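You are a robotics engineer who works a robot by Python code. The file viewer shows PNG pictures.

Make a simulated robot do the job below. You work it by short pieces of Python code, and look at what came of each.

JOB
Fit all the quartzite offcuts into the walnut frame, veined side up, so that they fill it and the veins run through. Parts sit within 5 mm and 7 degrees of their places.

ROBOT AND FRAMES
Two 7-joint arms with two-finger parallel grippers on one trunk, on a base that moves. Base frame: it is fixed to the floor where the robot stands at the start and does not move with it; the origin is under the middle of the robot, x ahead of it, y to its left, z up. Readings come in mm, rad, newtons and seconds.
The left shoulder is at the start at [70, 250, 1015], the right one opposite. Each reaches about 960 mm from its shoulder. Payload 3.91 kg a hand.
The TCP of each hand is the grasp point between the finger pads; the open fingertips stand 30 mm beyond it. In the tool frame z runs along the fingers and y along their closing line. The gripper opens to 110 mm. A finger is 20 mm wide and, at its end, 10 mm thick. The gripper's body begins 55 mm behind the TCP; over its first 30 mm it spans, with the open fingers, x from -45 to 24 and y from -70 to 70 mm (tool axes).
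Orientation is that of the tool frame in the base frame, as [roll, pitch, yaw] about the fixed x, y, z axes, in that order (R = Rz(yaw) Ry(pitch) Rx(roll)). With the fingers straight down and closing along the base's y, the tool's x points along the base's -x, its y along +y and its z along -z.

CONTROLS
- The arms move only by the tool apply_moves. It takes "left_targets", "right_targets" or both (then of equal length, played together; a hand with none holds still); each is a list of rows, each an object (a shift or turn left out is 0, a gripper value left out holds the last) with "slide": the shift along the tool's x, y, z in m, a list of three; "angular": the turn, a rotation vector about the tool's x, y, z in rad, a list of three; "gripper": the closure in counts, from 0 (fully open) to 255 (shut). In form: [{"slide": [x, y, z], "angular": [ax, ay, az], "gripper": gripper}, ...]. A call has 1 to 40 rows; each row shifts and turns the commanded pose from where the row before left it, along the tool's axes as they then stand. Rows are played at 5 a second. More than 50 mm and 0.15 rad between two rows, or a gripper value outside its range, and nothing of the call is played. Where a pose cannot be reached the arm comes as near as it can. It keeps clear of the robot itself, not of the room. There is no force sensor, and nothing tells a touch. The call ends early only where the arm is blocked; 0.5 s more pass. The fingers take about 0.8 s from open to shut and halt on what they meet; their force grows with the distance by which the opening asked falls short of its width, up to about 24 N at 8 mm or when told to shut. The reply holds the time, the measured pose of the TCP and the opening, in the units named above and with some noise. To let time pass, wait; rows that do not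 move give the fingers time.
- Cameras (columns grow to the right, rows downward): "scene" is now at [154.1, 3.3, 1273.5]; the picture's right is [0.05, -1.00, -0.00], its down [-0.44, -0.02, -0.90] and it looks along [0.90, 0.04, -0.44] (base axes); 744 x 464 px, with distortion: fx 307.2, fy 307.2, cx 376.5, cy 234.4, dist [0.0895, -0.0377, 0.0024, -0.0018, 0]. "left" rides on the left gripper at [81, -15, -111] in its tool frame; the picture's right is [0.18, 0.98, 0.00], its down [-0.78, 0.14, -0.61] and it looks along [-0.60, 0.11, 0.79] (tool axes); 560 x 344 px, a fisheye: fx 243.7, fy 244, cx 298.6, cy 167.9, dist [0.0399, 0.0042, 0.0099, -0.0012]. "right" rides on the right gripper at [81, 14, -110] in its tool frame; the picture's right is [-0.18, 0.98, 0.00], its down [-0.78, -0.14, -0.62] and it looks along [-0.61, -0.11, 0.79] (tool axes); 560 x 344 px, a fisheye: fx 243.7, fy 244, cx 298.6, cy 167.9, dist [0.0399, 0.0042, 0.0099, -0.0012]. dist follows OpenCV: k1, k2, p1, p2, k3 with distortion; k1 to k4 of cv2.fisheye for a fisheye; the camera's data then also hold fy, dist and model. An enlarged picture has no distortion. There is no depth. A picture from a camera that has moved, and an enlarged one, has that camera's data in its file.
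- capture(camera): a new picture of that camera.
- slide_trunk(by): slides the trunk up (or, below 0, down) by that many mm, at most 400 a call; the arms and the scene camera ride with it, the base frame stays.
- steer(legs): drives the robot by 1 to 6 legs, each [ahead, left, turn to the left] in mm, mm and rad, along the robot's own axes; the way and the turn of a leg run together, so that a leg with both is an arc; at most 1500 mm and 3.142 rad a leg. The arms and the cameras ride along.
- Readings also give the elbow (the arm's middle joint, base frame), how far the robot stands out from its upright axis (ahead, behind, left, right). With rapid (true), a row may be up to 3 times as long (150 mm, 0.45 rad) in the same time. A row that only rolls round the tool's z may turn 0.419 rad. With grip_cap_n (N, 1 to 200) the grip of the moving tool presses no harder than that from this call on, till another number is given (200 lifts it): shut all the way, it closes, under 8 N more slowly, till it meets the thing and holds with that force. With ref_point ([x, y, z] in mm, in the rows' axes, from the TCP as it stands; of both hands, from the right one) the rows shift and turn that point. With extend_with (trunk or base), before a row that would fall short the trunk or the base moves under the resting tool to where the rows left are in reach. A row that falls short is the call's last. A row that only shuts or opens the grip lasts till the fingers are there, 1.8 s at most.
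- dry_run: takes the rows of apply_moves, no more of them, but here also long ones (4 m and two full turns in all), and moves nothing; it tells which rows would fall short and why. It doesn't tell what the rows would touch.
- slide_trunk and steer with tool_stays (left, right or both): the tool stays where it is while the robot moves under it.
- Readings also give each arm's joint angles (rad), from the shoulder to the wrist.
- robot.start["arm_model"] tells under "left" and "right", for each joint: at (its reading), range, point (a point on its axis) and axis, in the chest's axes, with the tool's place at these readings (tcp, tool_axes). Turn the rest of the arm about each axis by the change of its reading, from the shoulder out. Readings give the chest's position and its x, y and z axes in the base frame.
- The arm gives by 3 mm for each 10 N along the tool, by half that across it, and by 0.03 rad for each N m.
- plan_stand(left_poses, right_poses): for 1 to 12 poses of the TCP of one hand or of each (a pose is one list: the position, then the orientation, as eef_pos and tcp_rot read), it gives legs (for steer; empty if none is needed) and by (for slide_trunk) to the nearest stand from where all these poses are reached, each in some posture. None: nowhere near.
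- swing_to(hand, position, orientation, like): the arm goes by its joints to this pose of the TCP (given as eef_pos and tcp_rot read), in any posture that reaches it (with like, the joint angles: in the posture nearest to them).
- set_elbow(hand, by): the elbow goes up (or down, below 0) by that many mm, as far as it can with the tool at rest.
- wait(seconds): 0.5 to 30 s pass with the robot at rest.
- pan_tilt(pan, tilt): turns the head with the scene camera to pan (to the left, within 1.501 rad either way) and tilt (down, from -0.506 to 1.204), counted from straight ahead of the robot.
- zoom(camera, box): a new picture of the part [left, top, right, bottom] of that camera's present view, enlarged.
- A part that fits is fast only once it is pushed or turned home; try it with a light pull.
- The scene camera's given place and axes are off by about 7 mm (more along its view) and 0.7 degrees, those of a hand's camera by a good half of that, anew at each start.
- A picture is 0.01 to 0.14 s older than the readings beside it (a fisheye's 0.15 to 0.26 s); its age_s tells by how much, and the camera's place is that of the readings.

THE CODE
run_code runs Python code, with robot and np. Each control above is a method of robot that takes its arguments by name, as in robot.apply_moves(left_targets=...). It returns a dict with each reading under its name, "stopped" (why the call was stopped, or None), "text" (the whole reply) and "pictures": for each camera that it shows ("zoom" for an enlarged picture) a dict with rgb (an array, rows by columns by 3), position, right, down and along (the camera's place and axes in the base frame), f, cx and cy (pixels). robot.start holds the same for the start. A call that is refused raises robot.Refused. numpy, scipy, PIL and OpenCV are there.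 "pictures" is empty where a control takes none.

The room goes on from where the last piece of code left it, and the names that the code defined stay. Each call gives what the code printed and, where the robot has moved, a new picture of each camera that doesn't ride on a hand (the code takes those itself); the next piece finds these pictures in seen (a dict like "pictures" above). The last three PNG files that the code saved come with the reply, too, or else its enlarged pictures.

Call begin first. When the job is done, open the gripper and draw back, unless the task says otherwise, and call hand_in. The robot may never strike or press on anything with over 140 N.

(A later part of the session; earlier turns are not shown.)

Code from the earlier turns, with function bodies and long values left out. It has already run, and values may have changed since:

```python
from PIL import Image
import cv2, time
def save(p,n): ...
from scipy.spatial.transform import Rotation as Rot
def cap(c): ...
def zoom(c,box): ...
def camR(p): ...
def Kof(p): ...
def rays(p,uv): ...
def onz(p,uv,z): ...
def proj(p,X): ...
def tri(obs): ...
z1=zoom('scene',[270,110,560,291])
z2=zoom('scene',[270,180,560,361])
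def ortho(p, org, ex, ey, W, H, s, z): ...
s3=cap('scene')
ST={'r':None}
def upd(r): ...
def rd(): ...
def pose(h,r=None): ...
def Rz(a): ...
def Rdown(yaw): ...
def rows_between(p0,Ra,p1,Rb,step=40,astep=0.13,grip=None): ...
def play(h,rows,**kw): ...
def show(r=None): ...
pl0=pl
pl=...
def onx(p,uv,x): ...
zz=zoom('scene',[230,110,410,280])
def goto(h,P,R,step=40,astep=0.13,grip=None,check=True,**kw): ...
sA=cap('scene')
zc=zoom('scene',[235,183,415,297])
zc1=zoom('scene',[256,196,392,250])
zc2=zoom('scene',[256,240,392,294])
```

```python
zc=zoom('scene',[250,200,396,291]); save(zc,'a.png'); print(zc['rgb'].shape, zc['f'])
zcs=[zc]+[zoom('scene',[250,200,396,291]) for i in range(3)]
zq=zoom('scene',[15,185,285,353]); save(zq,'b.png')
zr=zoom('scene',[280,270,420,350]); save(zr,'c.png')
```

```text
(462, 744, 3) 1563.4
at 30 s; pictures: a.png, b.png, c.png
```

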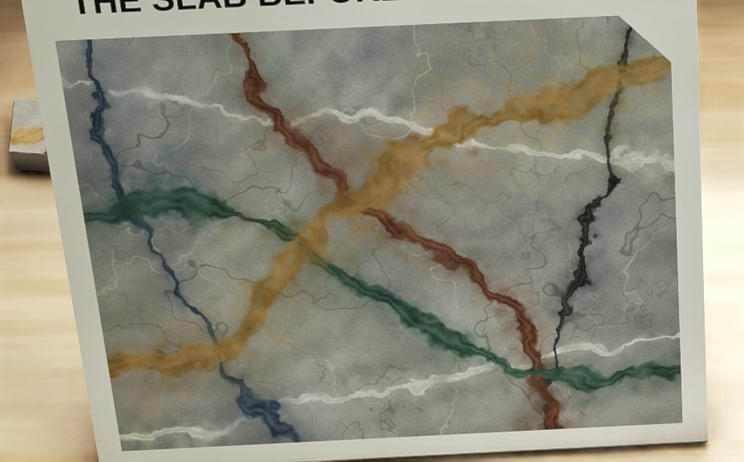

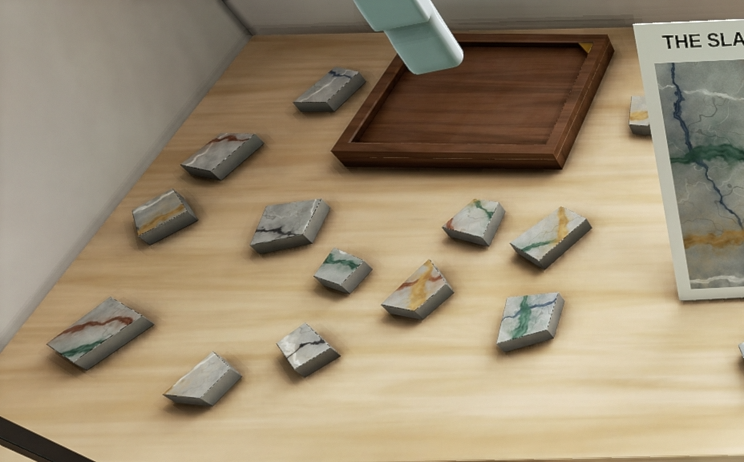

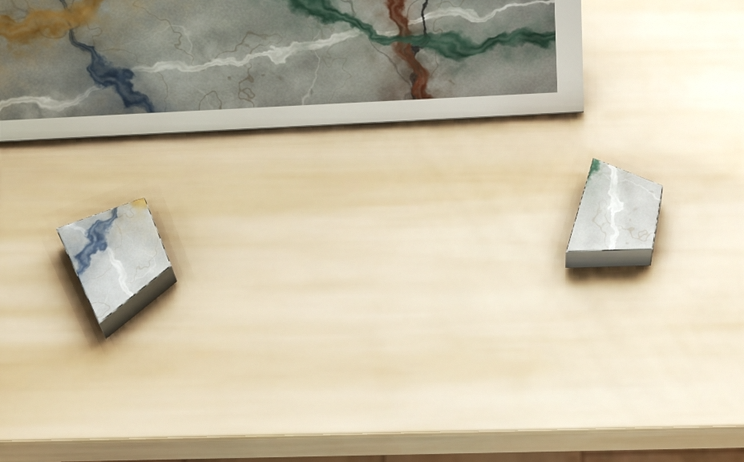

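```python
from scipy.ndimage import map_coordinates, gaussian_filter
from scipy.optimize import least_squares
def fit_edge(img,a,b,w=4,n=60,t0=0.05,t1=0.95,sign=0,chan=None):
    g=img.astype(float)
    g=g.mean(2) if g.ndim==3 and chan is None else (g@np.array(chan) if g.ndim==3 else g)
    a=np.array(a,float);b=np.array(b,float);d=(b-a)/np.linalg.norm(b-a);nn=np.array([-d[1],d[0]])
    ss=np.arange(-w,w+.01,0.25);P=[]
    for t in np.linspace(t0,t1,n):
        c=a+(b-a)*t; pr=0
        for k in (-1,0,1):
            q=c+k*d+ss[:,None]*nn; pr=pr+map_coordinates(g,[q[:,1],q[:,0]],order=1,mode='nearest')
        gr=np.gradient(gaussian_filter(pr,2.5)); gr=np.abs(gr) if sign==0 else sign*gr
        i=np.argmax(gr); P.append(c+ss[i]*nn)
    P=np.array(P); vx,vy,x0,y0=cv2.fitLine(P.astype(np.float32),cv2.DIST_HUBER,0.3,0.01,0.01).ravel()
    res=(P-[x0,y0])@[-vy,vx]; keep=np.abs(res)<max(0.5,2*np.median(np.abs(res)))
    vx,vy,x0,y0=cv2.fitLine(P[keep].astype(np.float32),cv2.DIST_L2,0,0.01,0.01).ravel()
    return np.array([-vy,vx,vy*x0-vx*y0],float)
def isect(l,m):
    x=np.cross(l,m);return x[:2]/x[2]
cimg=np.mean([z['rgb'].astype(float) for z in zcs],0)
lt=fit_edge(cimg,(55.5,40.5),(619,16));lr=fit_edge(cimg,(670.5,62.5),(682,423));lb=fit_edge(cimg,(682,423),(121,451));ll=fit_edge(cimg,(121,451),(55.5,40.5));lc=fit_edge(cimg,(619,16),(670.5,62.5))
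cq=np.array([isect(ll,lt),isect(lt,lr),isect(lr,lb),isect(lb,ll)]);print(cq)
def f(x):
    R=Rot.from_rotvec(x[:3]).as_matrix(); O=np.array([[0,0,0],[1,0,0],[1,x[6],0],[0,x[6],0]])*300
    c=O@R.T+x[3:6]; return (c[:,:2]/c[:,2:]*zc['f']+[zc['cx'],zc['cy']]-cq).ravel()
s=least_squares(f,[-0.3,0,0,-300,-100,900,0.72]);print(s.x,s.fun, s.x[6])
asp=s.x[6]
H=cv2.getPerspectiveTransform(cq.astype(np.float32),np.float32([[0,0],[1000,0],[1000,1000*asp],[0,1000*asp]]))
print(cv2.perspectiveTransform(np.float32([[isect(lt,lc),isect(lr,lc)]]),H))
card=cv2.warpPerspective(cimg.astype(np.float32),H,(1000,int(1000*asp)),flags=cv2.INTER_CUBIC).clip(0,255).astype(np.uint8)
Image.fromarray(card).save('a.png')
for z in [720]:
    print('table edge',onz(sA,[[230,353],[490,346]],z),'lantern edge',onz(sA,[[219,361],[178,460]],z),'back',onz(sA,[[110,196],[450,192]],z))
print('leg',onz(sA,[[260,433]],0))
print('frame',tri([(zq,[567,152]),(z2,[386,160]),(z1,[397,186])]),tri([(zq,[333,151]),(z2,[271,117]),(z1,[267,154])]),tri([(zq,[610,35]),(z2,[437,115]),(z1,[452,151])]))
```

```text
[[ 54.71  40.48]
 [669.03  12.82]
 [682.11 422.33]
 [121.37 450.8 ]]
[   0.33   -0.03   -0.04 -284.83  -65.49  762.13    0.75] [-0.   -0.01 -0.01  0.01  0.01 -0.01  0.    0.01] 0.7502539180134876
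[[[ 916.2     0.  ]
  [1000.     82.68]]]
table edge [[ 993.86 -239.82  720.  ]
 [ 540.54 -741.2   720.  ]] lantern edge [[ 994.19 -211.58  720.  ]
 [ 860.99  -66.08  720.  ]] back [[ 1856.23  -198.35   720.  ]
 [  989.88 -1157.21   720.  ]]
leg [[1024.66 -126.03    0.  ]]
frame (array([1319.07, -397.99,  764.69]), [array([-5.8, -1.9]), array([0.4, 2.7]), array([ 2.5, -0.3])]) (array([1497.73, -206.56,  769.21]), [array([ 1.8, -2.2]), array([-2.2,  2.9]), array([ 1. , -2.4])]) (array([1460.13, -537.65,  768.28]), [array([ 1.1, -1.5]), array([-1.5,  1.9]), array([ 0.5, -1.5])])
at 30 s; pictures: a.png
```

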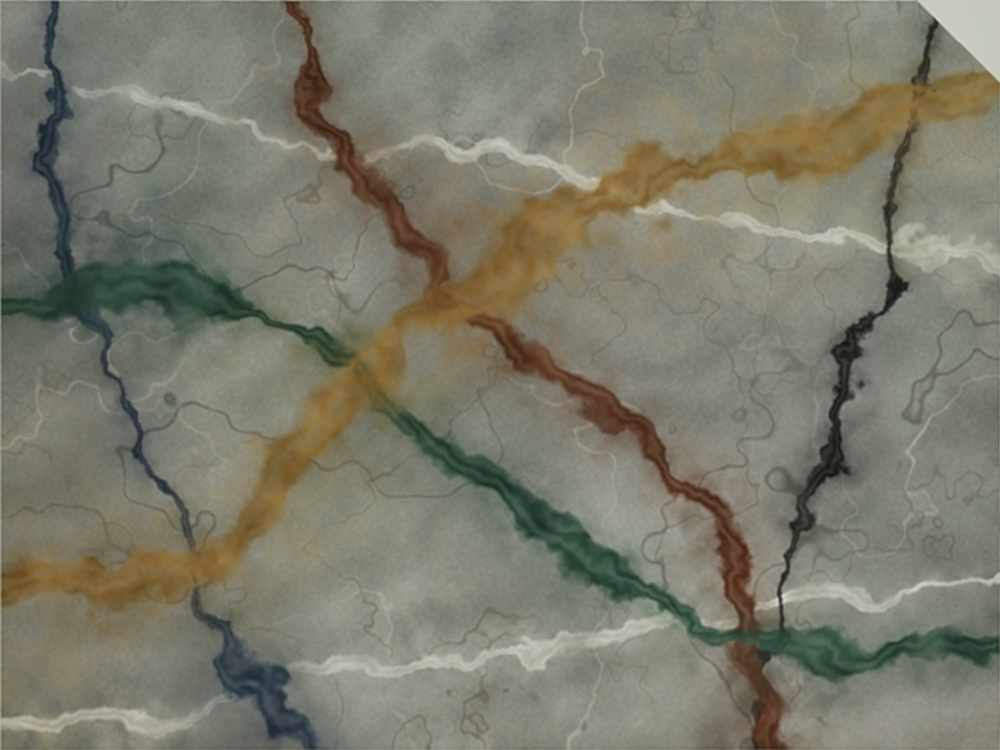

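```python
YAW=np.radians(-42.1); O=np.array([1000.,-225,0]); RW=Rz(YAW)
def W(P): return (np.array(P,float)-O)@RW      # base -> room
def B(P): return np.array(P,float)@RW.T+O       # room -> base
robot.pan_tilt(pan=0.75,tilt=0.85)
sB=cap('scene')
zB=zoom('scene',[200,180,480,354]); save(zB,'a.png')
print(W([415.3,-207.7,0]))
```

```text
[-445.43 -379.16    0.  ]
at 32 s; pictures: scene, a.png
```

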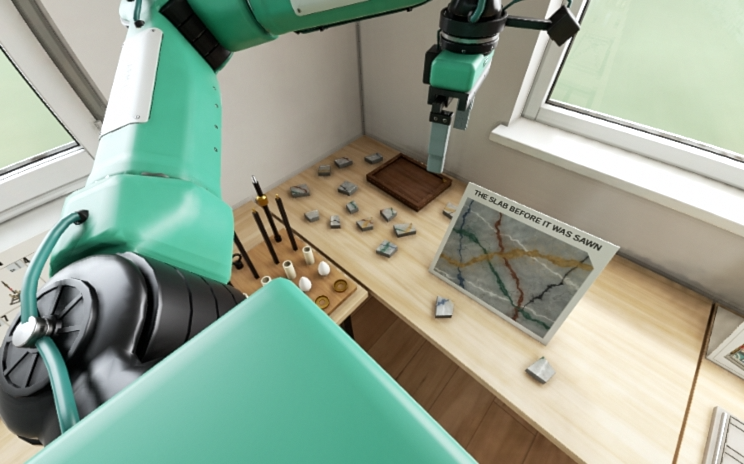

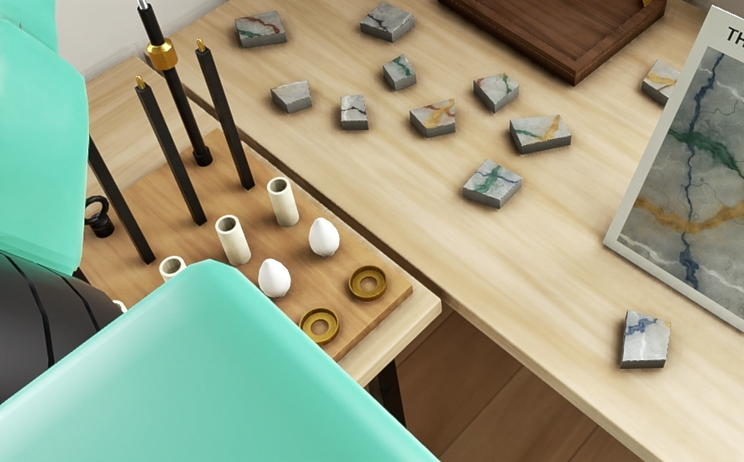

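```python
for k,obs in {'post1':[(z1,[127,97]),(z2,[149,124]),(zB,[199,39])],'post2':[(z2,[114,146]),(zB,[138,77])],'tall':[(z2,[104,96]),(sB,[253,176])],
 'card_tl':[(z1,[513,64]),(z2,[486,82]),(sA,[253,193]),(sB,[469,182])],'card_tr':[(sA,[387.5,188]),(sB,[620,247])],'card_bl':[(z1,[453,275]),(z2,[435,263]),(zB,[603,243])],
 'sill':[(z1,[519,26]),(z2,[498,12]),(sA,[248,140])],'corner':[(z1,[238,115]),(z2,[244,60]),(zq,[252,34])],'lant':[(z1,[330,316]),(z2,[326,308]),(zB,[441,300])]}.items():
    X,res=tri(obs);print(k,W(X),res)
AM=robot.start['arm_model']
def fk(h,q):
    m=AM[h]; T=np.eye(4); pts=[]
    for i in range(7):
        a=np.array(m['axis'][i]);a=a/np.linalg.norm(a);p=np.array(m['point'][i])
        pts.append((T@np.r_[p,1])[:3])
        Ti=np.eye(4);Ti[:3,:3]=Rot.from_rotvec(a*(q[i]-m['at'][i])).as_matrix();Ti[:3,3]=p-Ti[:3,:3]@p
        T=T@Ti
    return (T@np.r_[m['tcp'],1])[:3],T[:3,:3]@np.array(m['tool_axes']).T,np.array(pts)
r=rd()
for h in ['left','right']:
    p,R,pts=fk(h,r[h+'_joint angles']);C=np.array(r['chest axes']).T;c=np.array(r['chest position'])
    print(C@p+c,r[h+'_eef_pos'],C@pts[3]+c,r[h+'_elbow'],Rot.from_matrix(C@R).as_euler('xyz'),r[h+'_tcp_rot'])
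```

```text
post1 [-36.52 296.57 971.8 ] [array([ 0.8, -0.4]), array([-1.7, -0.7]), array([1.6, 1.5])]
post2 [-110.57  294.03  973.76] [array([-0.7, -0.9]), array([1.1, 1.3])]
tall [ -50.73  365.99 1004.94] [array([-0.8, -1.1]), array([0.5, 0.6])]
card_tl [325.24 -77.35 990.2 ] [array([-0.6, -1.4]), array([-3. , -0.3]), array([ 1.3, -2.1]), array([-0.3,  2.3])]
card_tr [ 259.65 -421.75 1057.69] [array([-1. , -2.1]), array([-0.3,  2.9])]
card_bl [193.15 -81.17 721.28] [array([1. , 0.3]), array([-2.4, -1.1]), array([1.9, 1.4])]
sill [572.34  -4.59 992.92] [array([ 1.6, -3.5]), array([-3.4,  5.5]), array([ 0.4, -1.9])]
corner [601.74 588.92 733.14] [array([ 0.8, -1.6]), array([-2.2,  1.1]), array([ 3.2, -0.5])]
lant [ 12.27  15.02 714.21] [array([ 1.4, -0.2]), array([-1.7, -0. ]), array([0.6, 0.3])]
[ 942.18 -343.15 1301.92] [944.4, -346.0, 1299.1] [1016.86    9.62 1404.66] [1016.5, 8.9, 1404.7] [ 3.14 -0.   -2.03] [3.139, -0.002, -2.028]
[ 508.63 -696.22 1308.39] [510.5, -700.1, 1306.3] [ 204.19 -828.4  1333.6 ] [201.6, -829.6, 1330.2] [-3.14  0.    2.39] [3.14, -0.002, 2.385]
at 32 s; pictures: scene
```

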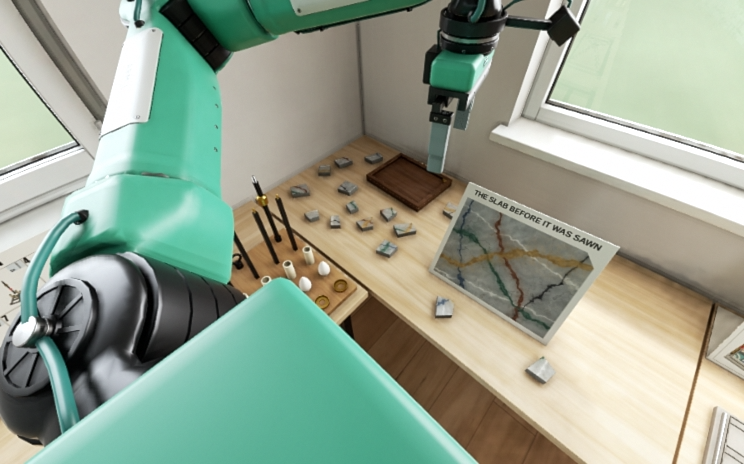

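```python
def drive(u,v,dh=0.0):
    x,y,h=ST['r']['robot x, y, heading']
    T=B([u,v,0]); d=Rz(h).T@(T-np.array([x,y,0])); turn=YAW+dh-h
    # straight leg, then turn
    legs=[[float(d[0]),float(d[1]),0.0]]
    if abs(turn)>0.02: legs.append([0,0,float(turn)])
    r=upd(robot.steer(legs=legs)); x,y,h=r['robot x, y, heading']; print('robot at',W([x,y,0]),h-YAW); return r
def showW(h='left'):
    r=ST['r'];p,R=pose(h);Rw=RW.T@R
    print(h,'tcp',W(p),'yaw',round(np.degrees(np.arctan2(-Rw[1,0],-Rw[0,0])),2),'zaxis',np.round(Rw[:,2],3).tolist(),'gap',r[h+'_finger_gap'],'elbow',W(r[h+'_elbow']),'q',r[h+'_joint angles'],'chest',W(r['chest position']),'t',r['time'])
drive(-200,-290)
robot.pan_tilt(pan=0.6,tilt=1.1); sC=cap('scene'); save(sC,'a.png')
showW('left');showW('right')
```

```text
robot at [-201.56 -291.83    0.  ] -0.027216384910387248
left tcp [ 288.61  -40.04 1297.3 ] yaw 105.62 zaxis [-0.005, -0.004, -1.0] gap 110.1 elbow [  98.96  273.52 1400.5 ] q [1.967, 0.99, -1.543, 2.026, -1.213, 1.789, -0.194] chest [-193.6  -292.59 1312.7 ] t 33.9
right tcp [ 200.87 -592.38 1304.8 ] yaw -1.48 zaxis [-0.007, -0.002, -1.0] gap 110.2 elbow [  52.58 -894.97 1334.4 ] q [1.616, 1.084, -1.026, 2.213, -1.178, 2.012, -1.916] chest [-193.6  -292.59 1312.7 ] t 33.9
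at 35 s; pictures: scene, a.png
```

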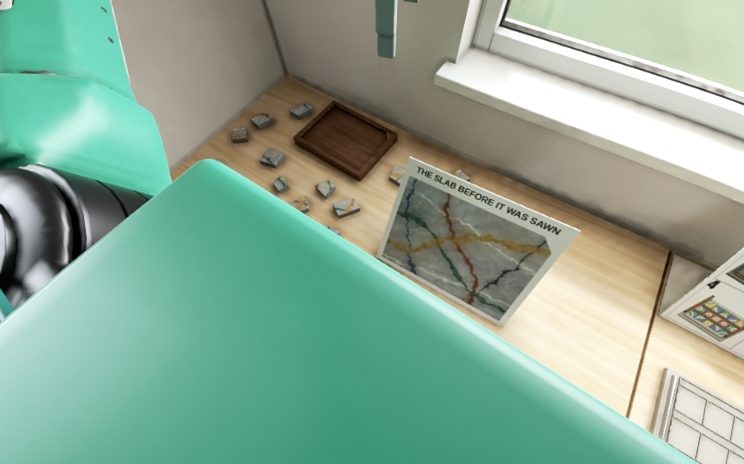

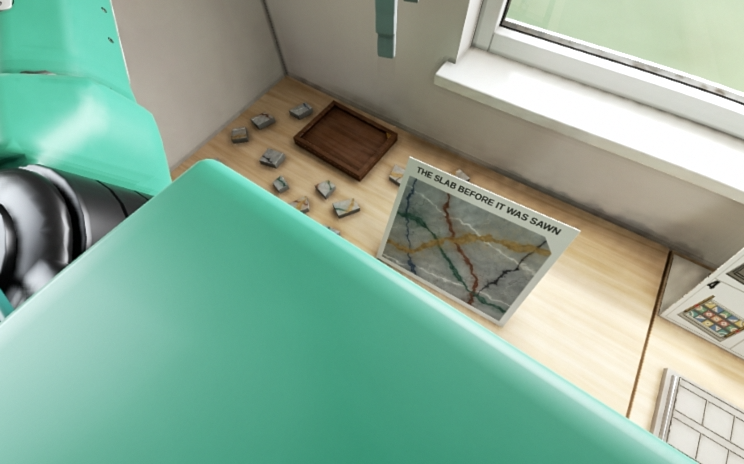

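```python
drive(-60,-280,0.0)
robot.pan_tilt(pan=0.5,tilt=1.0); sD=cap('scene')
showW('left');showW('right')
def big(p,n,f=2): Image.fromarray(cv2.resize(p['rgb'],None,fx=f,fy=f,interpolation=cv2.INTER_CUBIC)).save(n)
pl=cap('left');big(pl,'a.png');pr=cap('right');big(pr,'b.png')
```

```text
robot at [ -59.53 -282.1     0.  ] 0.0027836150896127787
left tcp [ 421.49  -16.61 1299.5 ] yaw 107.34 zaxis [-0.002, -0.0, -1.0] gap 110.1 elbow [ 227.41  292.01 1405.7 ] q [1.963, 0.986, -1.546, 2.019, -1.218, 1.787, -0.197] chest [ -55.46 -282.73 1311.6 ] t 37.5
right tcp [ 348.83 -571.76 1305.6 ] yaw 0.13 zaxis [-0.002, -0.0, -1.0] gap 110.2 elbow [ 212.32 -876.66 1330.7 ] q [1.614, 1.08, -1.03, 2.206, -1.183, 2.012, -1.922] chest [ -55.46 -282.73 1311.6 ] t 37.5
at 39 s; pictures: scene, a.png, b.png
```

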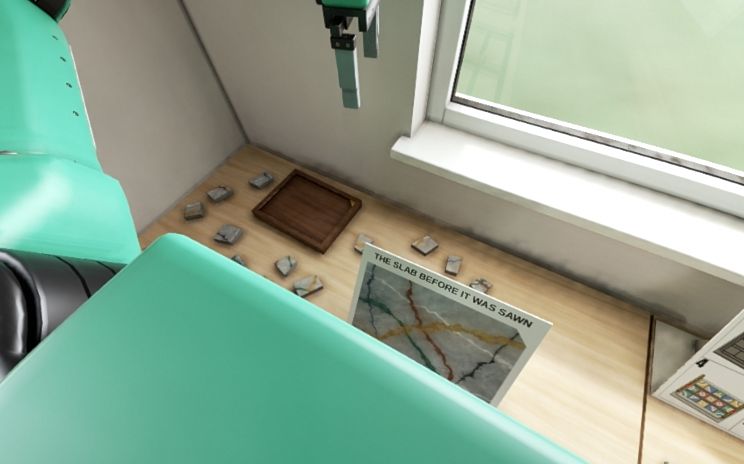

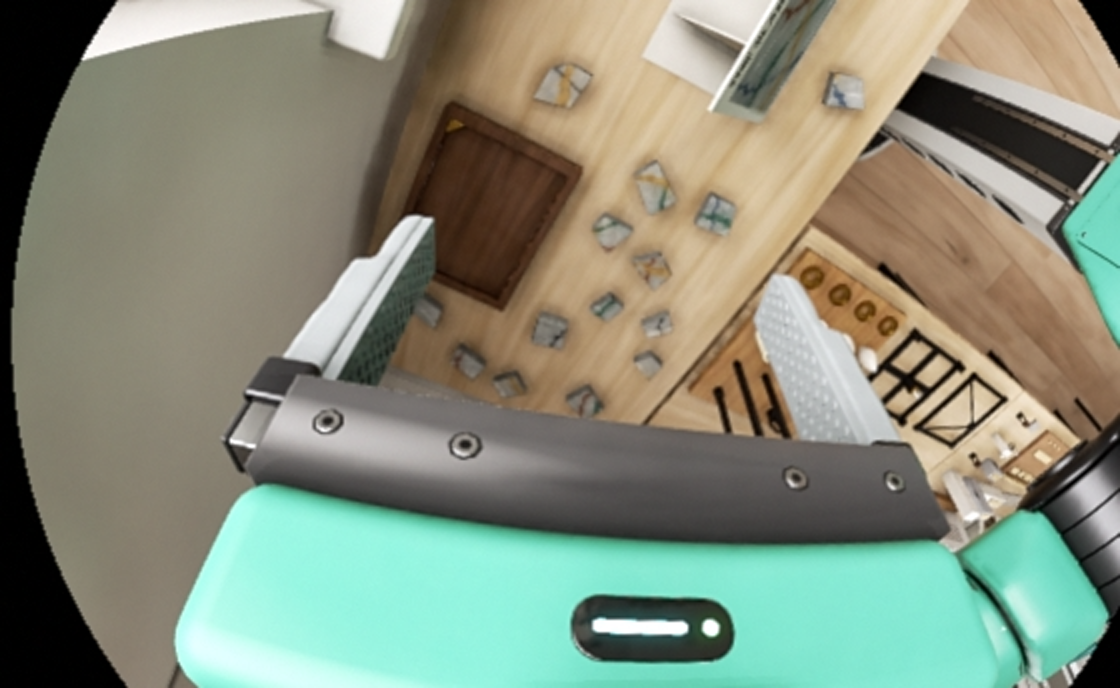

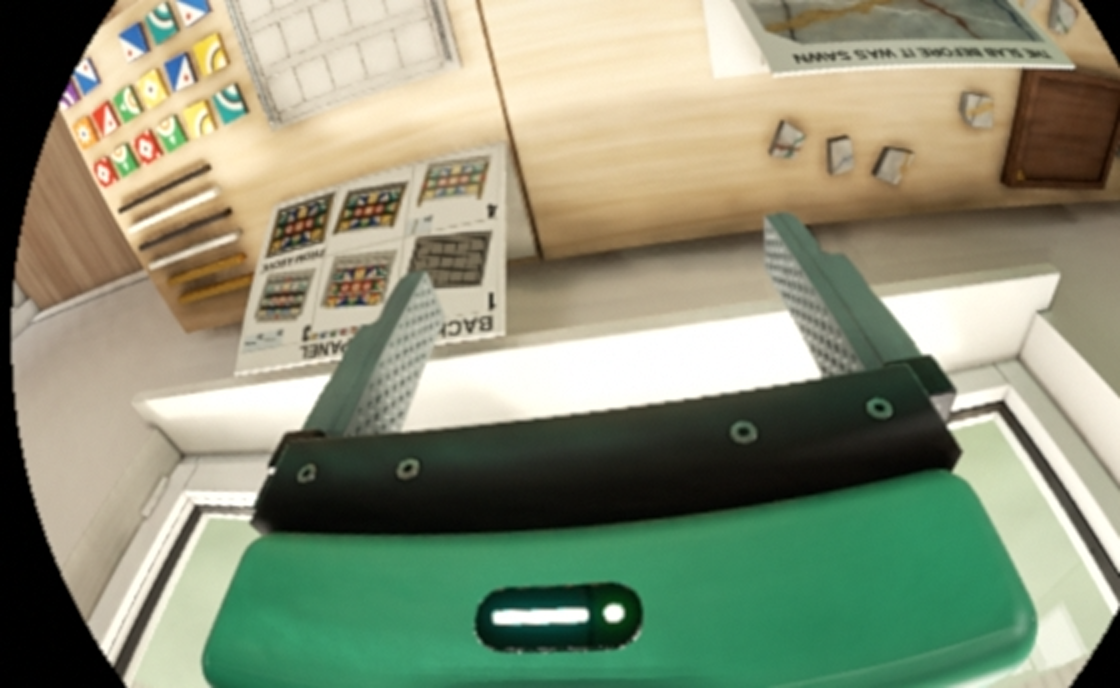

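```python
def ik(h,Pw,Rw,chestW,dh,q0,elbow_z=None,wq=0.01):
    # room-frame target, chest at chestW with heading dh (room)
    C=Rz(dh); Pc=C.T@(np.array(Pw,float)-chestW); Rc=C.T@Rw
    rg=np.array(AM[h]['range'])
    def f(q):
        p,R,pts=fk(h,q)
        e=[*(p-Pc),*(300*Rot.from_matrix(R.T@Rc).as_rotvec()),*(wq*(q-q0))]
        if elbow_z is not None: e.append(0.05*(pts[3][2]+chestW[2]-elbow_z))
        return np.array(e)
    s=least_squares(f,np.clip(q0,rg[:,0]+.02,rg[:,1]-.02),bounds=(rg[:,0]+.01,rg[:,1]-.01))
    p,R,pts=fk(h,s.x)
    return s.x,np.linalg.norm(s.fun[:6]),pts@C.T+chestW
q0=np.array([1.96,0.99,-1.55,2.0,-1.2,1.79,-1.5]); qf=np.array([1.96,0.99,-1.55,2.0,1.94,-1.79,1.0])
for ch in [1200]:
  for P in [[474,214,780],[530,300,780],[530,130,780],[518,449,765],[401,533,765],[146,517,765],[96,377,765],[200,100,765],[520,-250,765]]:
    for nm,qq in [('std',q0),('flip',qf)]:
        q,e,pts=ik('left',P,Rdown(0),np.array([-55,-282,ch]),0,qq,elbow_z=ch)
        print(ch,P,nm,q,round(e,1),'elbow',pts[3].round())
```

```text
1200 [474, 214, 780] std [ 1.64  1.11 -2.31  1.57 -1.53  0.9  -2.7 ] 0.0 elbow [ 204.  320. 1200.]
1200 [474, 214, 780] flip [ 1.64  1.11 -2.31  1.57  1.61 -0.9   0.44] 0.0 elbow [ 204.  320. 1200.]
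1200 [530, 300, 780] std [ 1.31  1.1  -1.82  1.23 -1.54  1.08 -2.99] 6.5 elbow [ 201.  317. 1145.]
1200 [530, 300, 780] flip [ 1.63  1.   -2.39  1.21  1.94 -0.88  0.06] 0.0 elbow [ 239.  298. 1200.]
1200 [530, 130, 780] std [ 1.62  0.89 -2.29  1.5  -1.48  0.89 -2.57] 0.0 elbow [ 275.  270. 1200.]
1200 [530, 130, 780] flip [ 1.62  0.89 -2.29  1.5   1.66 -0.9   0.57] 0.0 elbow [ 275.  270. 1200.]
1200 [518, 449, 765] std [ 1.35  1.17 -1.98  1.12 -1.57  0.94 -2.99] 78.5 elbow [ 180.  329. 1155.]
1200 [518, 449, 765] flip [ 1.47  0.92 -2.56  0.68  2.49 -0.94 -0.53] 0.2 elbow [ 259.  281. 1160.]
1200 [401, 533, 765] std [ 1.69  1.34 -2.5   1.26 -1.57  0.75 -2.99] 100.0 elbow [ 114.  356. 1196.]
1200 [401, 533, 765] flip [ 1.51  1.16 -2.56  0.78  2.44 -0.9  -0.69] 0.1 elbow [ 179.  332. 1173.]
1200 [146, 517, 765] std [-0.36  1.88 -1.01  1.64 -1.57  0.18 -2.99] 73.4 elbow [  57.  356. 1293.]
1200 [146, 517, 765] flip [ 1.44  1.84 -2.2   1.4   1.77 -0.84 -0.54] 0.0 elbow [ -82.  359. 1200.]
1200 [96, 377, 765] std [-0.26  1.94 -1.18  1.91 -1.58  0.11 -2.99] 7.0 elbow [  51.  349. 1321.]
1200 [96, 377, 765] flip [ 1.5   2.1  -2.26  1.89  1.33 -0.86 -0.13] 0.0 elbow [-177.  323. 1200.]
1200 [200, 100, 765] std [ 1.58  1.43 -2.56  2.35 -2.36  0.94 -1.96] 0.0 elbow [  77.  364. 1184.]
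1200 [200, 100, 765] flip [ 1.58  1.43 -2.56  2.35  0.78 -0.94  1.18] 0.0 elbow [  77.  364. 1184.]
1200 [520, -250, 765] std [ 1.6   0.13 -2.32  1.44 -1.4   0.84 -1.91] 0.0 elbow [ 410.    5. 1200.]
1200 [520, -250, 765] flip [ 1.6   0.13 -2.32  1.44  1.74 -0.84  1.23] 0.0 elbow [ 410.    5. 1200.]
at 39 s; pictures: none, as the robot has not moved
```

```python
def RB(yaw_deg): return RW@Rdown(np.radians(yaw_deg))
def eul(R): return Rot.from_matrix(R).as_euler('xyz').tolist()
ch=W(ST['r']['chest position'])
q,e,pts=ik('left',[350,100,1130],Rdown(0.5),ch,0,qf,elbow_z=1340);print(q,e,pts[3])
try:
    r=upd(robot.swing_to(hand='left',position=B([350,100,1130]).tolist(),orientation=eul(RW@Rdown(0.5)),like=q.tolist()))
    print(r['text'])
except robot.Refused as e: print('refused',e)
showW()
```

```text
[ 2.04  1.41 -2.05  2.26  1.62 -1.51  1.34] 8.448587093384405e-07 [  87.19  360.43 1340.  ]
time: 43.3
left_eef_pos: [1328.0, -385.0, 1130.7]
left_tcp_rot: [-3.138, -0.001, 2.909]
left_finger_gap: 110.1
left_joint angles: [1.99, 1.426, -1.993, 2.271, 1.613, -1.524, 1.333]
left_elbow: [1301.1, -11.1, 1338.5]
right_eef_pos: [875.5, -882.7, 1305.7]
right_tcp_rot: [3.142, -0.002, 2.409]
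right_finger_gap: 110.2
right_joint angles: [1.613, 1.08, -1.03, 2.206, -1.185, 2.012, -1.923]
right_elbow: [569.8, -1017.8, 1330.7]
trunk travel left (down, up): [-748.0, 192.0]
robot x, y, heading: [766.7, -394.4, -0.732]
stands out: [465.0, 290.0, 719.0, 674.0]
chest position: [769.4, -396.9, 1312.7]
chest axes: [[0.7426, -0.6697, -0.0028], [0.6697, 0.7426, -0.0003], [0.0023, -0.0017, 1.0]]
head pan, tilt: [0.499, 0.998]
left tcp [ 350.64  101.18 1130.7 ] yaw 28.77 zaxis [0.001, -0.004, -1.0] gap 110.1 elbow [  80.    360.57 1338.5 ] q [1.99, 1.426, -1.993, 2.271, 1.613, -1.524, 1.333] chest [ -55.85 -282.15 1312.7 ] t 43.3
at 43 s; pictures: scene
```

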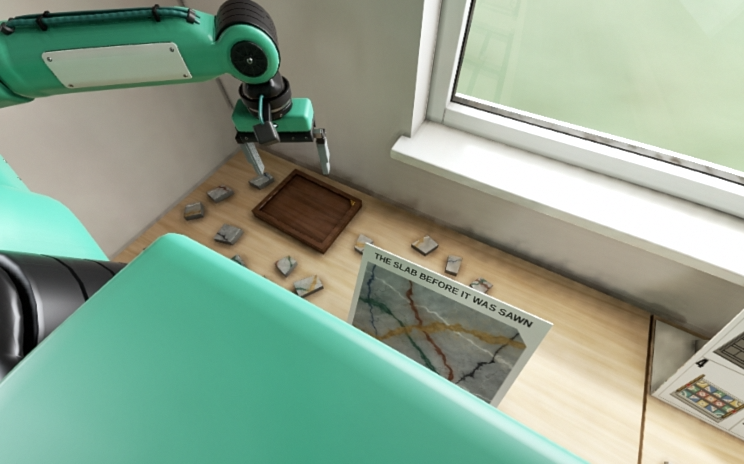

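```python
def gw(P,yaw,h='left',**kw):
    r=goto(h,B(P),RB(yaw),**kw); return r
V=[]
def snap(h='left',w=0.5,keep=True):
    if w: upd(robot.wait(seconds=w))
    r=robot.capture(camera=h); p=r['pictures'][h]
    if h+'_eef_pos' in r: upd(r)
    p['tcp']=pose(h); p['gap']=ST['r'][h+'_finger_gap']
    if keep: V.append(p)
    return p
gw([440,-200,1130],100); showW(); p=snap(); big(p,'a.png')
print(robot.capture(camera='left').keys())
gw([300,-200,1130],0); showW(); p=snap(); big(p,'b.png')
gw([250,250,1050],0); showW(); p=snap(); big(p,'c.png')
```

```text
left tcp [ 436.85 -203.95 1130.3 ] yaw 99.83 zaxis [-0.002, 0.004, -1.0] gap 110.1 elbow [ 324.28   79.79 1531.3 ] q [2.217, 0.325, -2.306, 1.984, 2.035, -0.944, 3.014] chest [ -52.82 -283.86 1311.7 ] t 46.7
dict_keys(['stopped', 'text', 'taken', 'pictures'])
left tcp [ 303.65 -197.48 1127.2 ] yaw 0.07 zaxis [0.005, -0.001, -1.0] gap 110.1 elbow [ 329.88  120.57 1508.5 ] q [2.154, 0.431, -2.122, 2.361, 1.773, -1.018, 1.728] chest [ -54.66 -283.76 1313.6 ] t 51.1
NOT MOVED: left hand would fall short: row 4 (row 4: joint 4 at its end (1 is at the shoulder); short by 10.0 mm and 0.0 rad; another posture of the arm reaches the last pose; with extend_with the robot looks for a place from which the rows are in reach)
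left tcp [ 303.49 -197.76 1127.2 ] yaw 0.07 zaxis [0.005, -0.001, -1.0] gap 110.1 elbow [ 329.88  120.57 1508.5 ] q [2.154, 0.431, -2.122, 2.363, 1.773, -1.018, 1.728] chest [ -54.6  -283.98 1313.6 ] t 51.6
at 52 s; pictures: scene, a.png, b.png, c.png
```

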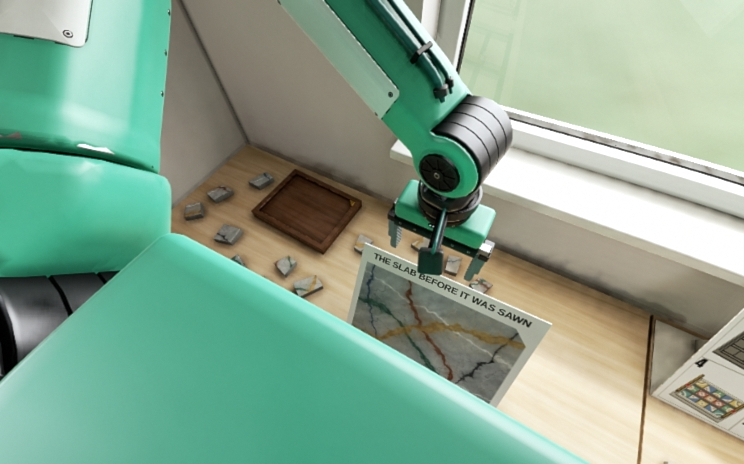

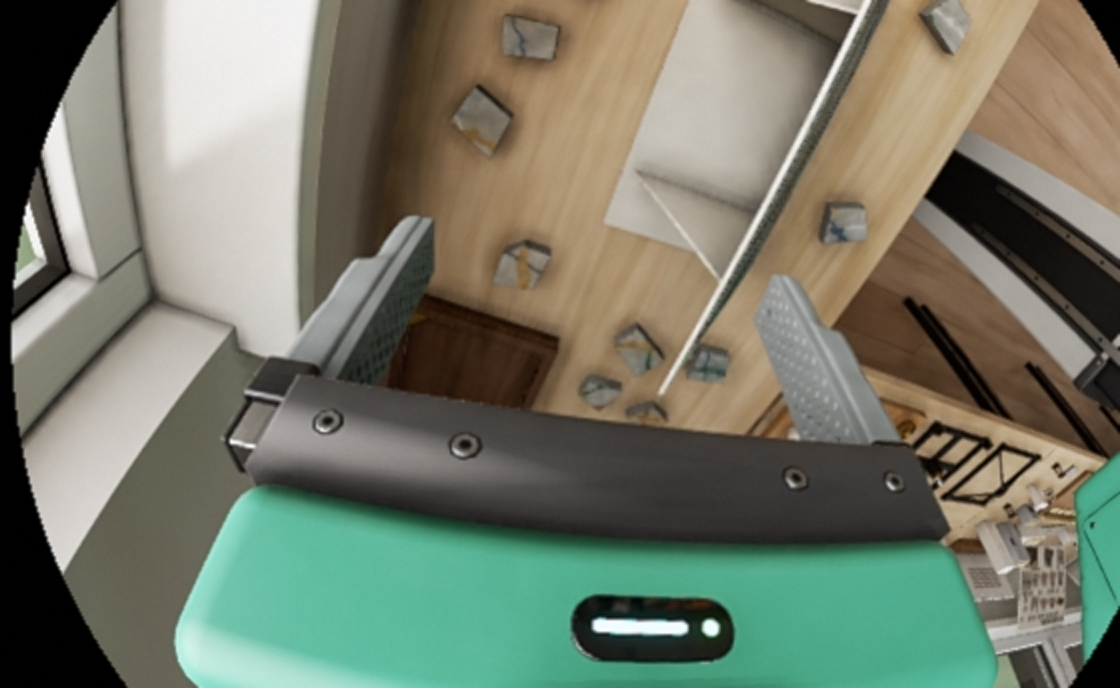

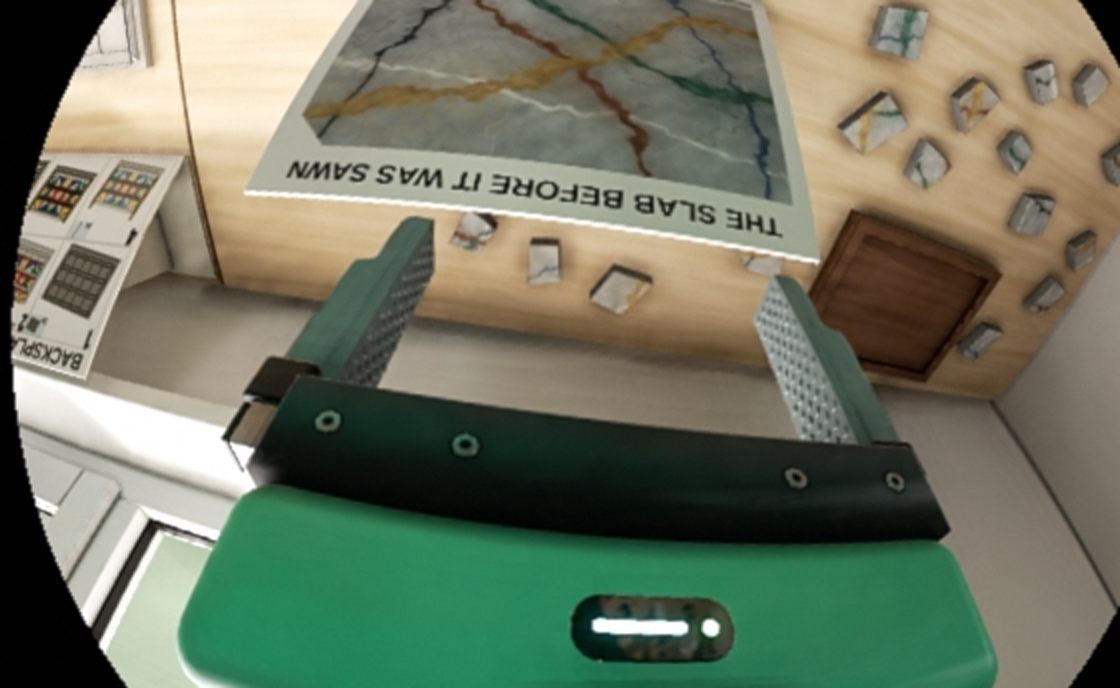

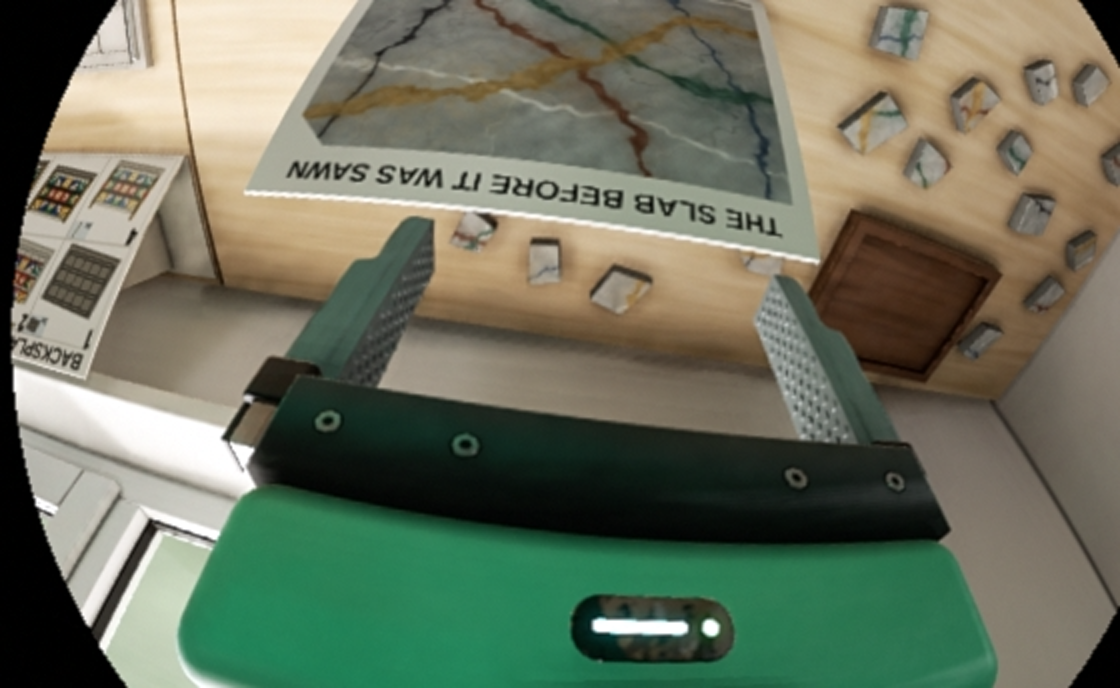

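```python
gw([420,-100,1130],0); gw([380,200,1080],0); showW()
r=upd(robot.slide_trunk(by=-80)); showW()
V=[]
gw([300,250,980],0); showW(); p=snap(); big(p,'a.png')
for i in range(3):
    rd(); showW()
# test of small corrections
for i in range(3):
    gw([300,250,980],0); showW()
```

```text
left tcp [ 379.79  197.34 1083.8 ] yaw -0.05 zaxis [0.001, 0.004, -1.0] gap 110.1 elbow [  51.74  368.73 1318.6 ] q [1.977, 1.517, -2.1, 2.051, 1.529, -1.452, 0.532] chest [ -55.84 -281.86 1312.6 ] t 56.3
left tcp [ 379.07  198.44 1003.6 ] yaw -0.05 zaxis [0.001, 0.004, -1.0] gap 110.1 elbow [  47.09  367.76 1239.6 ] q [2.026, 1.515, -2.147, 2.054, 1.531, -1.452, 0.532] chest [ -56.77 -282.03 1231.2 ] t 57.8
left tcp [299.11 251.13 978.3 ] yaw -0.05 zaxis [0.001, -0.001, -1.0] gap 110.1 elbow [ -56.08  360.39 1191.1 ] q [1.974, 1.808, -2.087, 2.136, 1.424, -1.513, 0.356] chest [ -56.63 -282.04 1231.1 ] t 59.0
left tcp [299.12 251.27 978.3 ] yaw -0.05 zaxis [0.001, -0.001, -1.0] gap 110.1 elbow [ -56.96  358.52 1194.2 ] q [1.974, 1.806, -2.087, 2.136, 1.424, -1.513, 0.356] chest [ -57.04 -281.87 1231.1 ] t 60.0
left tcp [299.12 251.27 978.3 ] yaw -0.05 zaxis [0.001, -0.001, -1.0] gap 110.1 elbow [ -56.96  358.52 1194.2 ] q [1.974, 1.806, -2.087, 2.136, 1.424, -1.513, 0.356] chest [ -57.04 -281.87 1231.1 ] t 60.5
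left tcp [299.12 251.27 978.3 ] yaw -0.05 zaxis [0.001, -0.001, -1.0] gap 110.1 elbow [ -56.96  358.52 1194.2 ] q [1.974, 1.806, -2.087, 2.136, 1.424, -1.513, 0.356] chest [ -57.04 -281.87 1231.1 ] t 61.0
left tcp [299.72 249.12 980.7 ] yaw -0.05 zaxis [0.001, -0.001, -1.0] gap 110.1 elbow [ -54.59  361.87 1192.6 ] q [1.976, 1.803, -2.084, 2.138, 1.428, -1.517, 0.361] chest [ -56.98 -281.95 1231.1 ] t 61.5
left tcp [301.76 250.29 981.1 ] yaw -0.05 zaxis [0.001, -0.001, -1.0] gap 110.1 elbow [ -54.59  361.87 1192.6 ] q [1.974, 1.803, -2.082, 2.135, 1.429, -1.517, 0.358] chest [ -57.04 -281.87 1231.1 ] t 62.2
left tcp [297.82 249.29 980.3 ] yaw -0.05 zaxis [0.001, -0.001, -1.0] gap 110.1 elbow [ -56.58  361.83 1190.8 ] q [1.986, 1.808, -2.089, 2.143, 1.426, -1.524, 0.361] chest [ -57.06 -280.81 1230.2 ] t 62.9
at 63 s; pictures: scene, a.png
```

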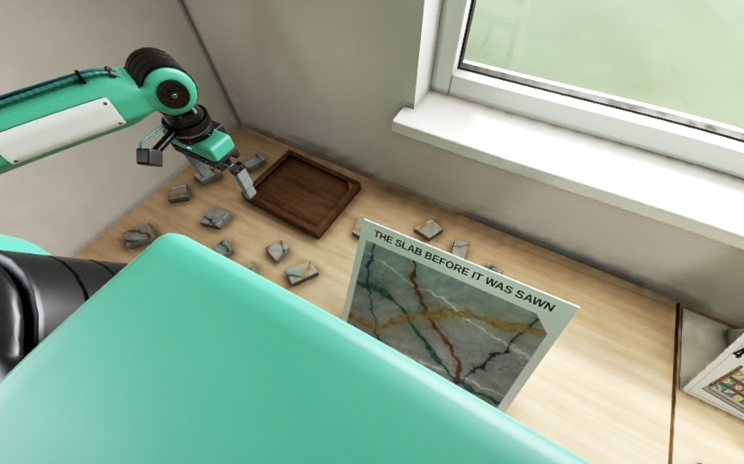

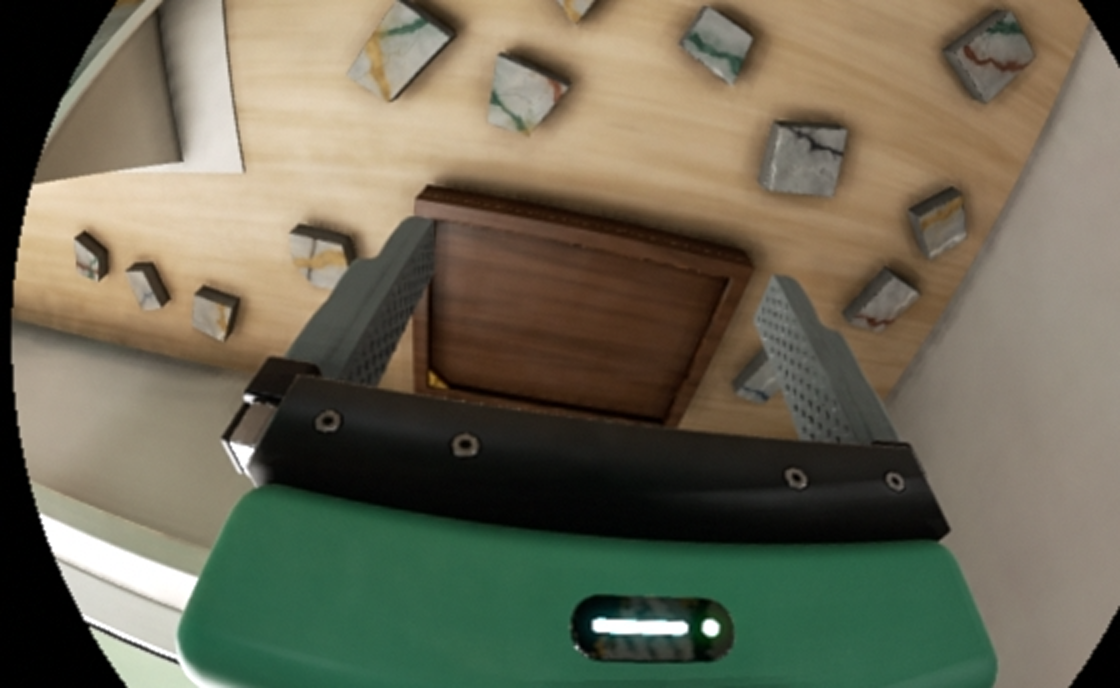

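```python
def zz(box,h='left'):
    r=robot.zoom(camera=h,box=[int(b) for b in box]); p=r['pictures']['zoom']; p['tcp']=pose(h); return p
box=[230,10,390,110]
z0=zz(box); print(z0['rgb'].shape,{k:v for k,v in z0.items() if k not in('rgb','tcp')}); save(z0,'a.png')
print(robot.capture(camera='left')['taken'])
def feat_plane(p,q,z=722):
    # mean apparent displacement of the scene at height z when q is read with p's camera pose
    a=cv2.cvtColor(p['rgb'],cv2.COLOR_RGB2GRAY);b=cv2.cvtColor(q['rgb'],cv2.COLOR_RGB2GRAY)
    c=cv2.goodFeaturesToTrack(a,60,0.05,8); d,st,err=cv2.calcOpticalFlowPyrLK(a,b,c,None,winSize=(21,21),maxLevel=4)
    ok=st.ravel()==1; A=onz(p,c[ok].reshape(-1,2),z);Bq=onz(p,d[ok].reshape(-1,2),z)
    return np.median(A-Bq,0)@RW
cum=np.zeros(3); p0,Rr=pose('left'); Rc=RB(0)
for d in [(0,0,0),(0,0,0),(0,0,0),(0.5,0,0),(0.5,0,0),(0.5,0,0),(0,0.5,0),(0,0.5,0),(-1.5,0,0),(0,-1,0),(10,0,0),(-10,0,0),(0,10,0),(0,-10,0),(-10,0,0),(10,0,0)]:
    cum+=d
    play('left',[{'slide':(Rc.T@RW@np.array(d)/1000).tolist()}]); rd()
    z=zz(box)
    print(cum,'cam',feat_plane(z0,z,738)[:2],'read',(pose('left')[0]-p0)@RW,'camdata',(z['position']-z0['position'])@RW,ST['r']['left_tcp_rot'])
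```

```text
(560, 560, 3) {'position': array([1319. , -196.8, 1091.3]), 'right': array([0.53, 0.85, 0.  ]), 'down': array([ 0.67, -0.42,  0.62]), 'along': array([ 0.52, -0.33, -0.79]), 'f': 718.3, 'cx': 237.0, 'cy': 644.9, 'age_s': 0.231}

[0. 0. 0.] cam [-0.61 -0.41] read [-0.29 -0.13 -0.2 ] camdata [-0.07 -0.07 -0.1 ] [-3.141, 0.001, 2.406]
[0. 0. 0.] cam [-0.6  -0.42] read [-0.22 -0.06 -0.2 ] camdata [-0.07 -0.07 -0.1 ] [-3.141, 0.001, 2.406]
[0. 0. 0.] cam [-0.58 -0.42] read [-0.22 -0.06 -0.2 ] camdata [-0.07 -0.07 -0.1 ] [-3.141, 0.001, 2.406]
[0.5 0.  0. ] cam [0.43 0.12] read [ 1.7  1.4 -0.1] camdata [ 1.42  1.42 -1.2 ] [-3.141, 0.001, 2.406]
[1. 0. 0.] cam [0.45 0.16] read [ 1.7  1.4 -0.1] camdata [ 1.35  1.49 -1.2 ] [-3.141, 0.001, 2.406]
[1.5 0.  0. ] cam [ 1.89 -0.23] read [ 2.96 -0.29 -0.7 ] camdata [ 1.74  0.9  -0.4 ] [-3.141, 0.001, 2.406]
[1.5 0.5 0. ] cam [1.86 0.32] read [ 1.83  1.25 -1.4 ] camdata [ 2.03  0.89 -1.7 ] [-3.141, 0.001, 2.406]
[1.5 1.  0. ] cam [1.91 0.32] read [ 1.83  1.25 -1.4 ] camdata [ 2.03  0.89 -1.7 ] [-3.141, 0.001, 2.406]
[0. 1. 0.] cam [0.37 0.61] read [ 1.61  1.05 -0.8 ] camdata [ 0.67  2.09 -1.6 ] [-3.141, 0.001, 2.406]
[0. 0. 0.] cam [ 0.2  -0.07] read [ 0.98  1.15 -1.2 ] camdata [ 0.57  1.46 -1.6 ] [-3.141, 0.001, 2.406]
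[10.  0.  0.] cam [10.46 -0.54] read [12.17 -0.19 -1.  ] camdata [10.86  0.51 -1.8 ] [-3.141, 0.001, 2.406]
[0. 0. 0.] cam [ 1.14 -0.16] read [ 3.27  0.26 -0.5 ] camdata [ 1.59  0.63 -0.4 ] [-3.141, 0.001, 2.406]
[ 0. 10.  0.] cam [0.13 9.91] read [ 2.35 10.08 -0.1 ] camdata [-0.57  9.73 -0.2 ] [-3.141, 0.001, 2.406]
[0. 0. 0.] cam [ 0.84 -0.35] read [ 2.67  1.07 -0.2 ] camdata [ 2.78 -0.99 -0.4 ] [-3.141, 0.001, 2.406]
[-10.   0.   0.] cam [-10.27  -0.1 ] read [-8.24  0.77 -1.  ] camdata [-7.23  1.29 -0.4 ] [3.139, -0.001, 2.406]
[0. 0. 0.] cam [-0.44  0.43] read [ 1.01  1.86 -0.5 ] camdata [0.78 1.52 0.  ] [3.139, -0.001, 2.406]
at 79 s; pictures: scene, a.png
```

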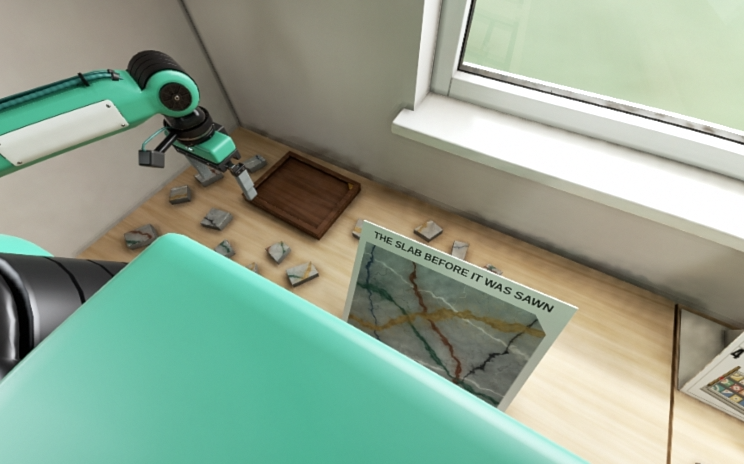

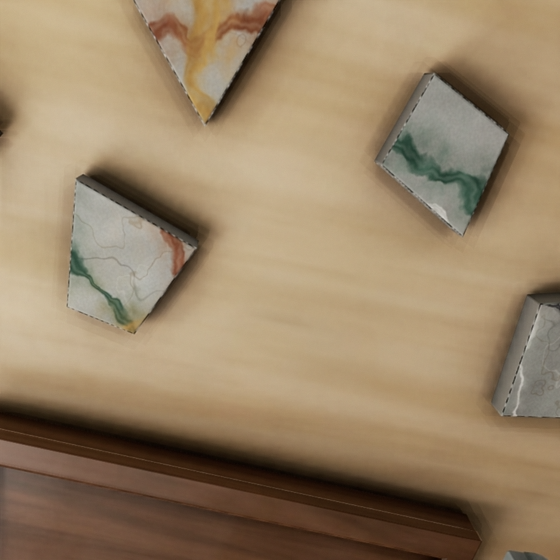

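```python
CMD={}
CMD['left']=(p0+RW@np.array([1.35,0.7,-0.7]),Rot.from_euler('xyz',[np.pi-0.0005,0.0005,2.406]).as_matrix())
LOG=[]
def fuse(h,k=0.2):
    p,R=CMD[h];pm,Rm=pose(h)
    dv=Rot.from_matrix(Rm@R.T).as_rotvec()
    LOG.append((W(p),(pm-p)@RW,dv@RW))
    if np.linalg.norm(pm-p)>6 or np.linalg.norm(dv)>0.03:
        print('!! pose differs from command by',(pm-p)@RW,dv@RW); return False
    CMD[h]=(p+k*(pm-p),Rot.from_rotvec(k*dv).as_matrix()@R); return True
def resync(h='left'):
    CMD[h]=pose(h)
def mv(P,yaw=None,h='left',R=None,step=40,astep=0.13,grip=None,check=True,k=0.2,**kw):
    p,Ra=CMD[h]; Rb=R if R is not None else (RB(yaw) if yaw is not None else Ra); Pb=B(P)
    rows=rows_between(p,Ra,Pb,Rb,step,astep,grip)
    if check:
        t=robot.dry_run(**{h+'_targets':rows[:40]})['text']
        if 'every row' not in t:
            raise RuntimeError('NOT MOVED: '+t)
    r=play(h,rows,**kw)
    if r.get('stopped'):
        resync(h); raise RuntimeError('stopped: '+str(r['stopped']))
    CMD[h]=(Pb,Rb); fuse(h,k)
    el=W(r[h+'_elbow'])
    if el[2]<1110: print('elbow low',el)
    return r
def snap(h='left',w=0.5):
    if w: upd(robot.wait(seconds=w))
    p=robot.capture(camera=h)['pictures'][h]
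    p['cmd']=CMD[h]; p['read']=pose(h); p['gap']=ST['r'][h+'_finger_gap']
    return p
def orthoW(p,u1,v1,Wd,Ht,s,z):
    # top-down picture: up=+u, left=+v ; top-left pixel at (u1,v1)
    return ortho(p,B([u1,v1,0]),RW@[0,-1,0],RW@[-1,0,0],Wd,Ht,s,z)
OV=[]
for P,y in [([250,330,1000],0),([200,200,1000],0),([400,150,1020],90),([380,380,980],90)]:
    mv(P,y); showW(); OV.append(snap())
ims=[orthoW(p,650,650,800,650,1,738) for p in OV]
Image.fromarray(np.vstack([np.hstack(ims[:2]),np.hstack(ims[2:])])).save('a.png')
```

```text
left tcp [ 249.71  329.67 1000.9 ] yaw -0.05 zaxis [-0.001, 0.001, -1.0] gap 110.1 elbow [-122.65  340.68 1162.1 ] q [2.009, 1.998, -1.96, 2.054, 1.419, -1.665, 0.082] chest [ -57.   -281.03 1230.7 ] t 80.3
left tcp [ 203.04  200.99 1000.9 ] yaw -0.05 zaxis [-0.001, 0.003, -1.0] gap 110.1 elbow [-144.36  332.79 1156.8 ] q [1.97, 2.054, -1.983, 2.442, 1.41, -1.676, 0.415] chest [ -57.5  -282.56 1228.5 ] t 82.7
left tcp [ 402.38  151.17 1016.7 ] yaw 90.32 zaxis [-0.007, 0.007, -1.0] gap 110.1 elbow [  96.99  357.59 1259.9 ] q [1.981, 1.382, -2.1, 2.063, 1.576, -1.431, 2.234] chest [ -57.44 -281.29 1235.9 ] t 86.3
left tcp [379.25 379.47 978.7 ] yaw 90.09 zaxis [-0.005, 0.004, -1.0] gap 110.1 elbow [   8.54  367.03 1221.8 ] q [1.883, 1.621, -2.023, 1.644, 1.541, -1.436, 1.6] chest [ -55.92 -280.73 1231.9 ] t 88.7
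at 89 s; pictures: scene, a.png
```

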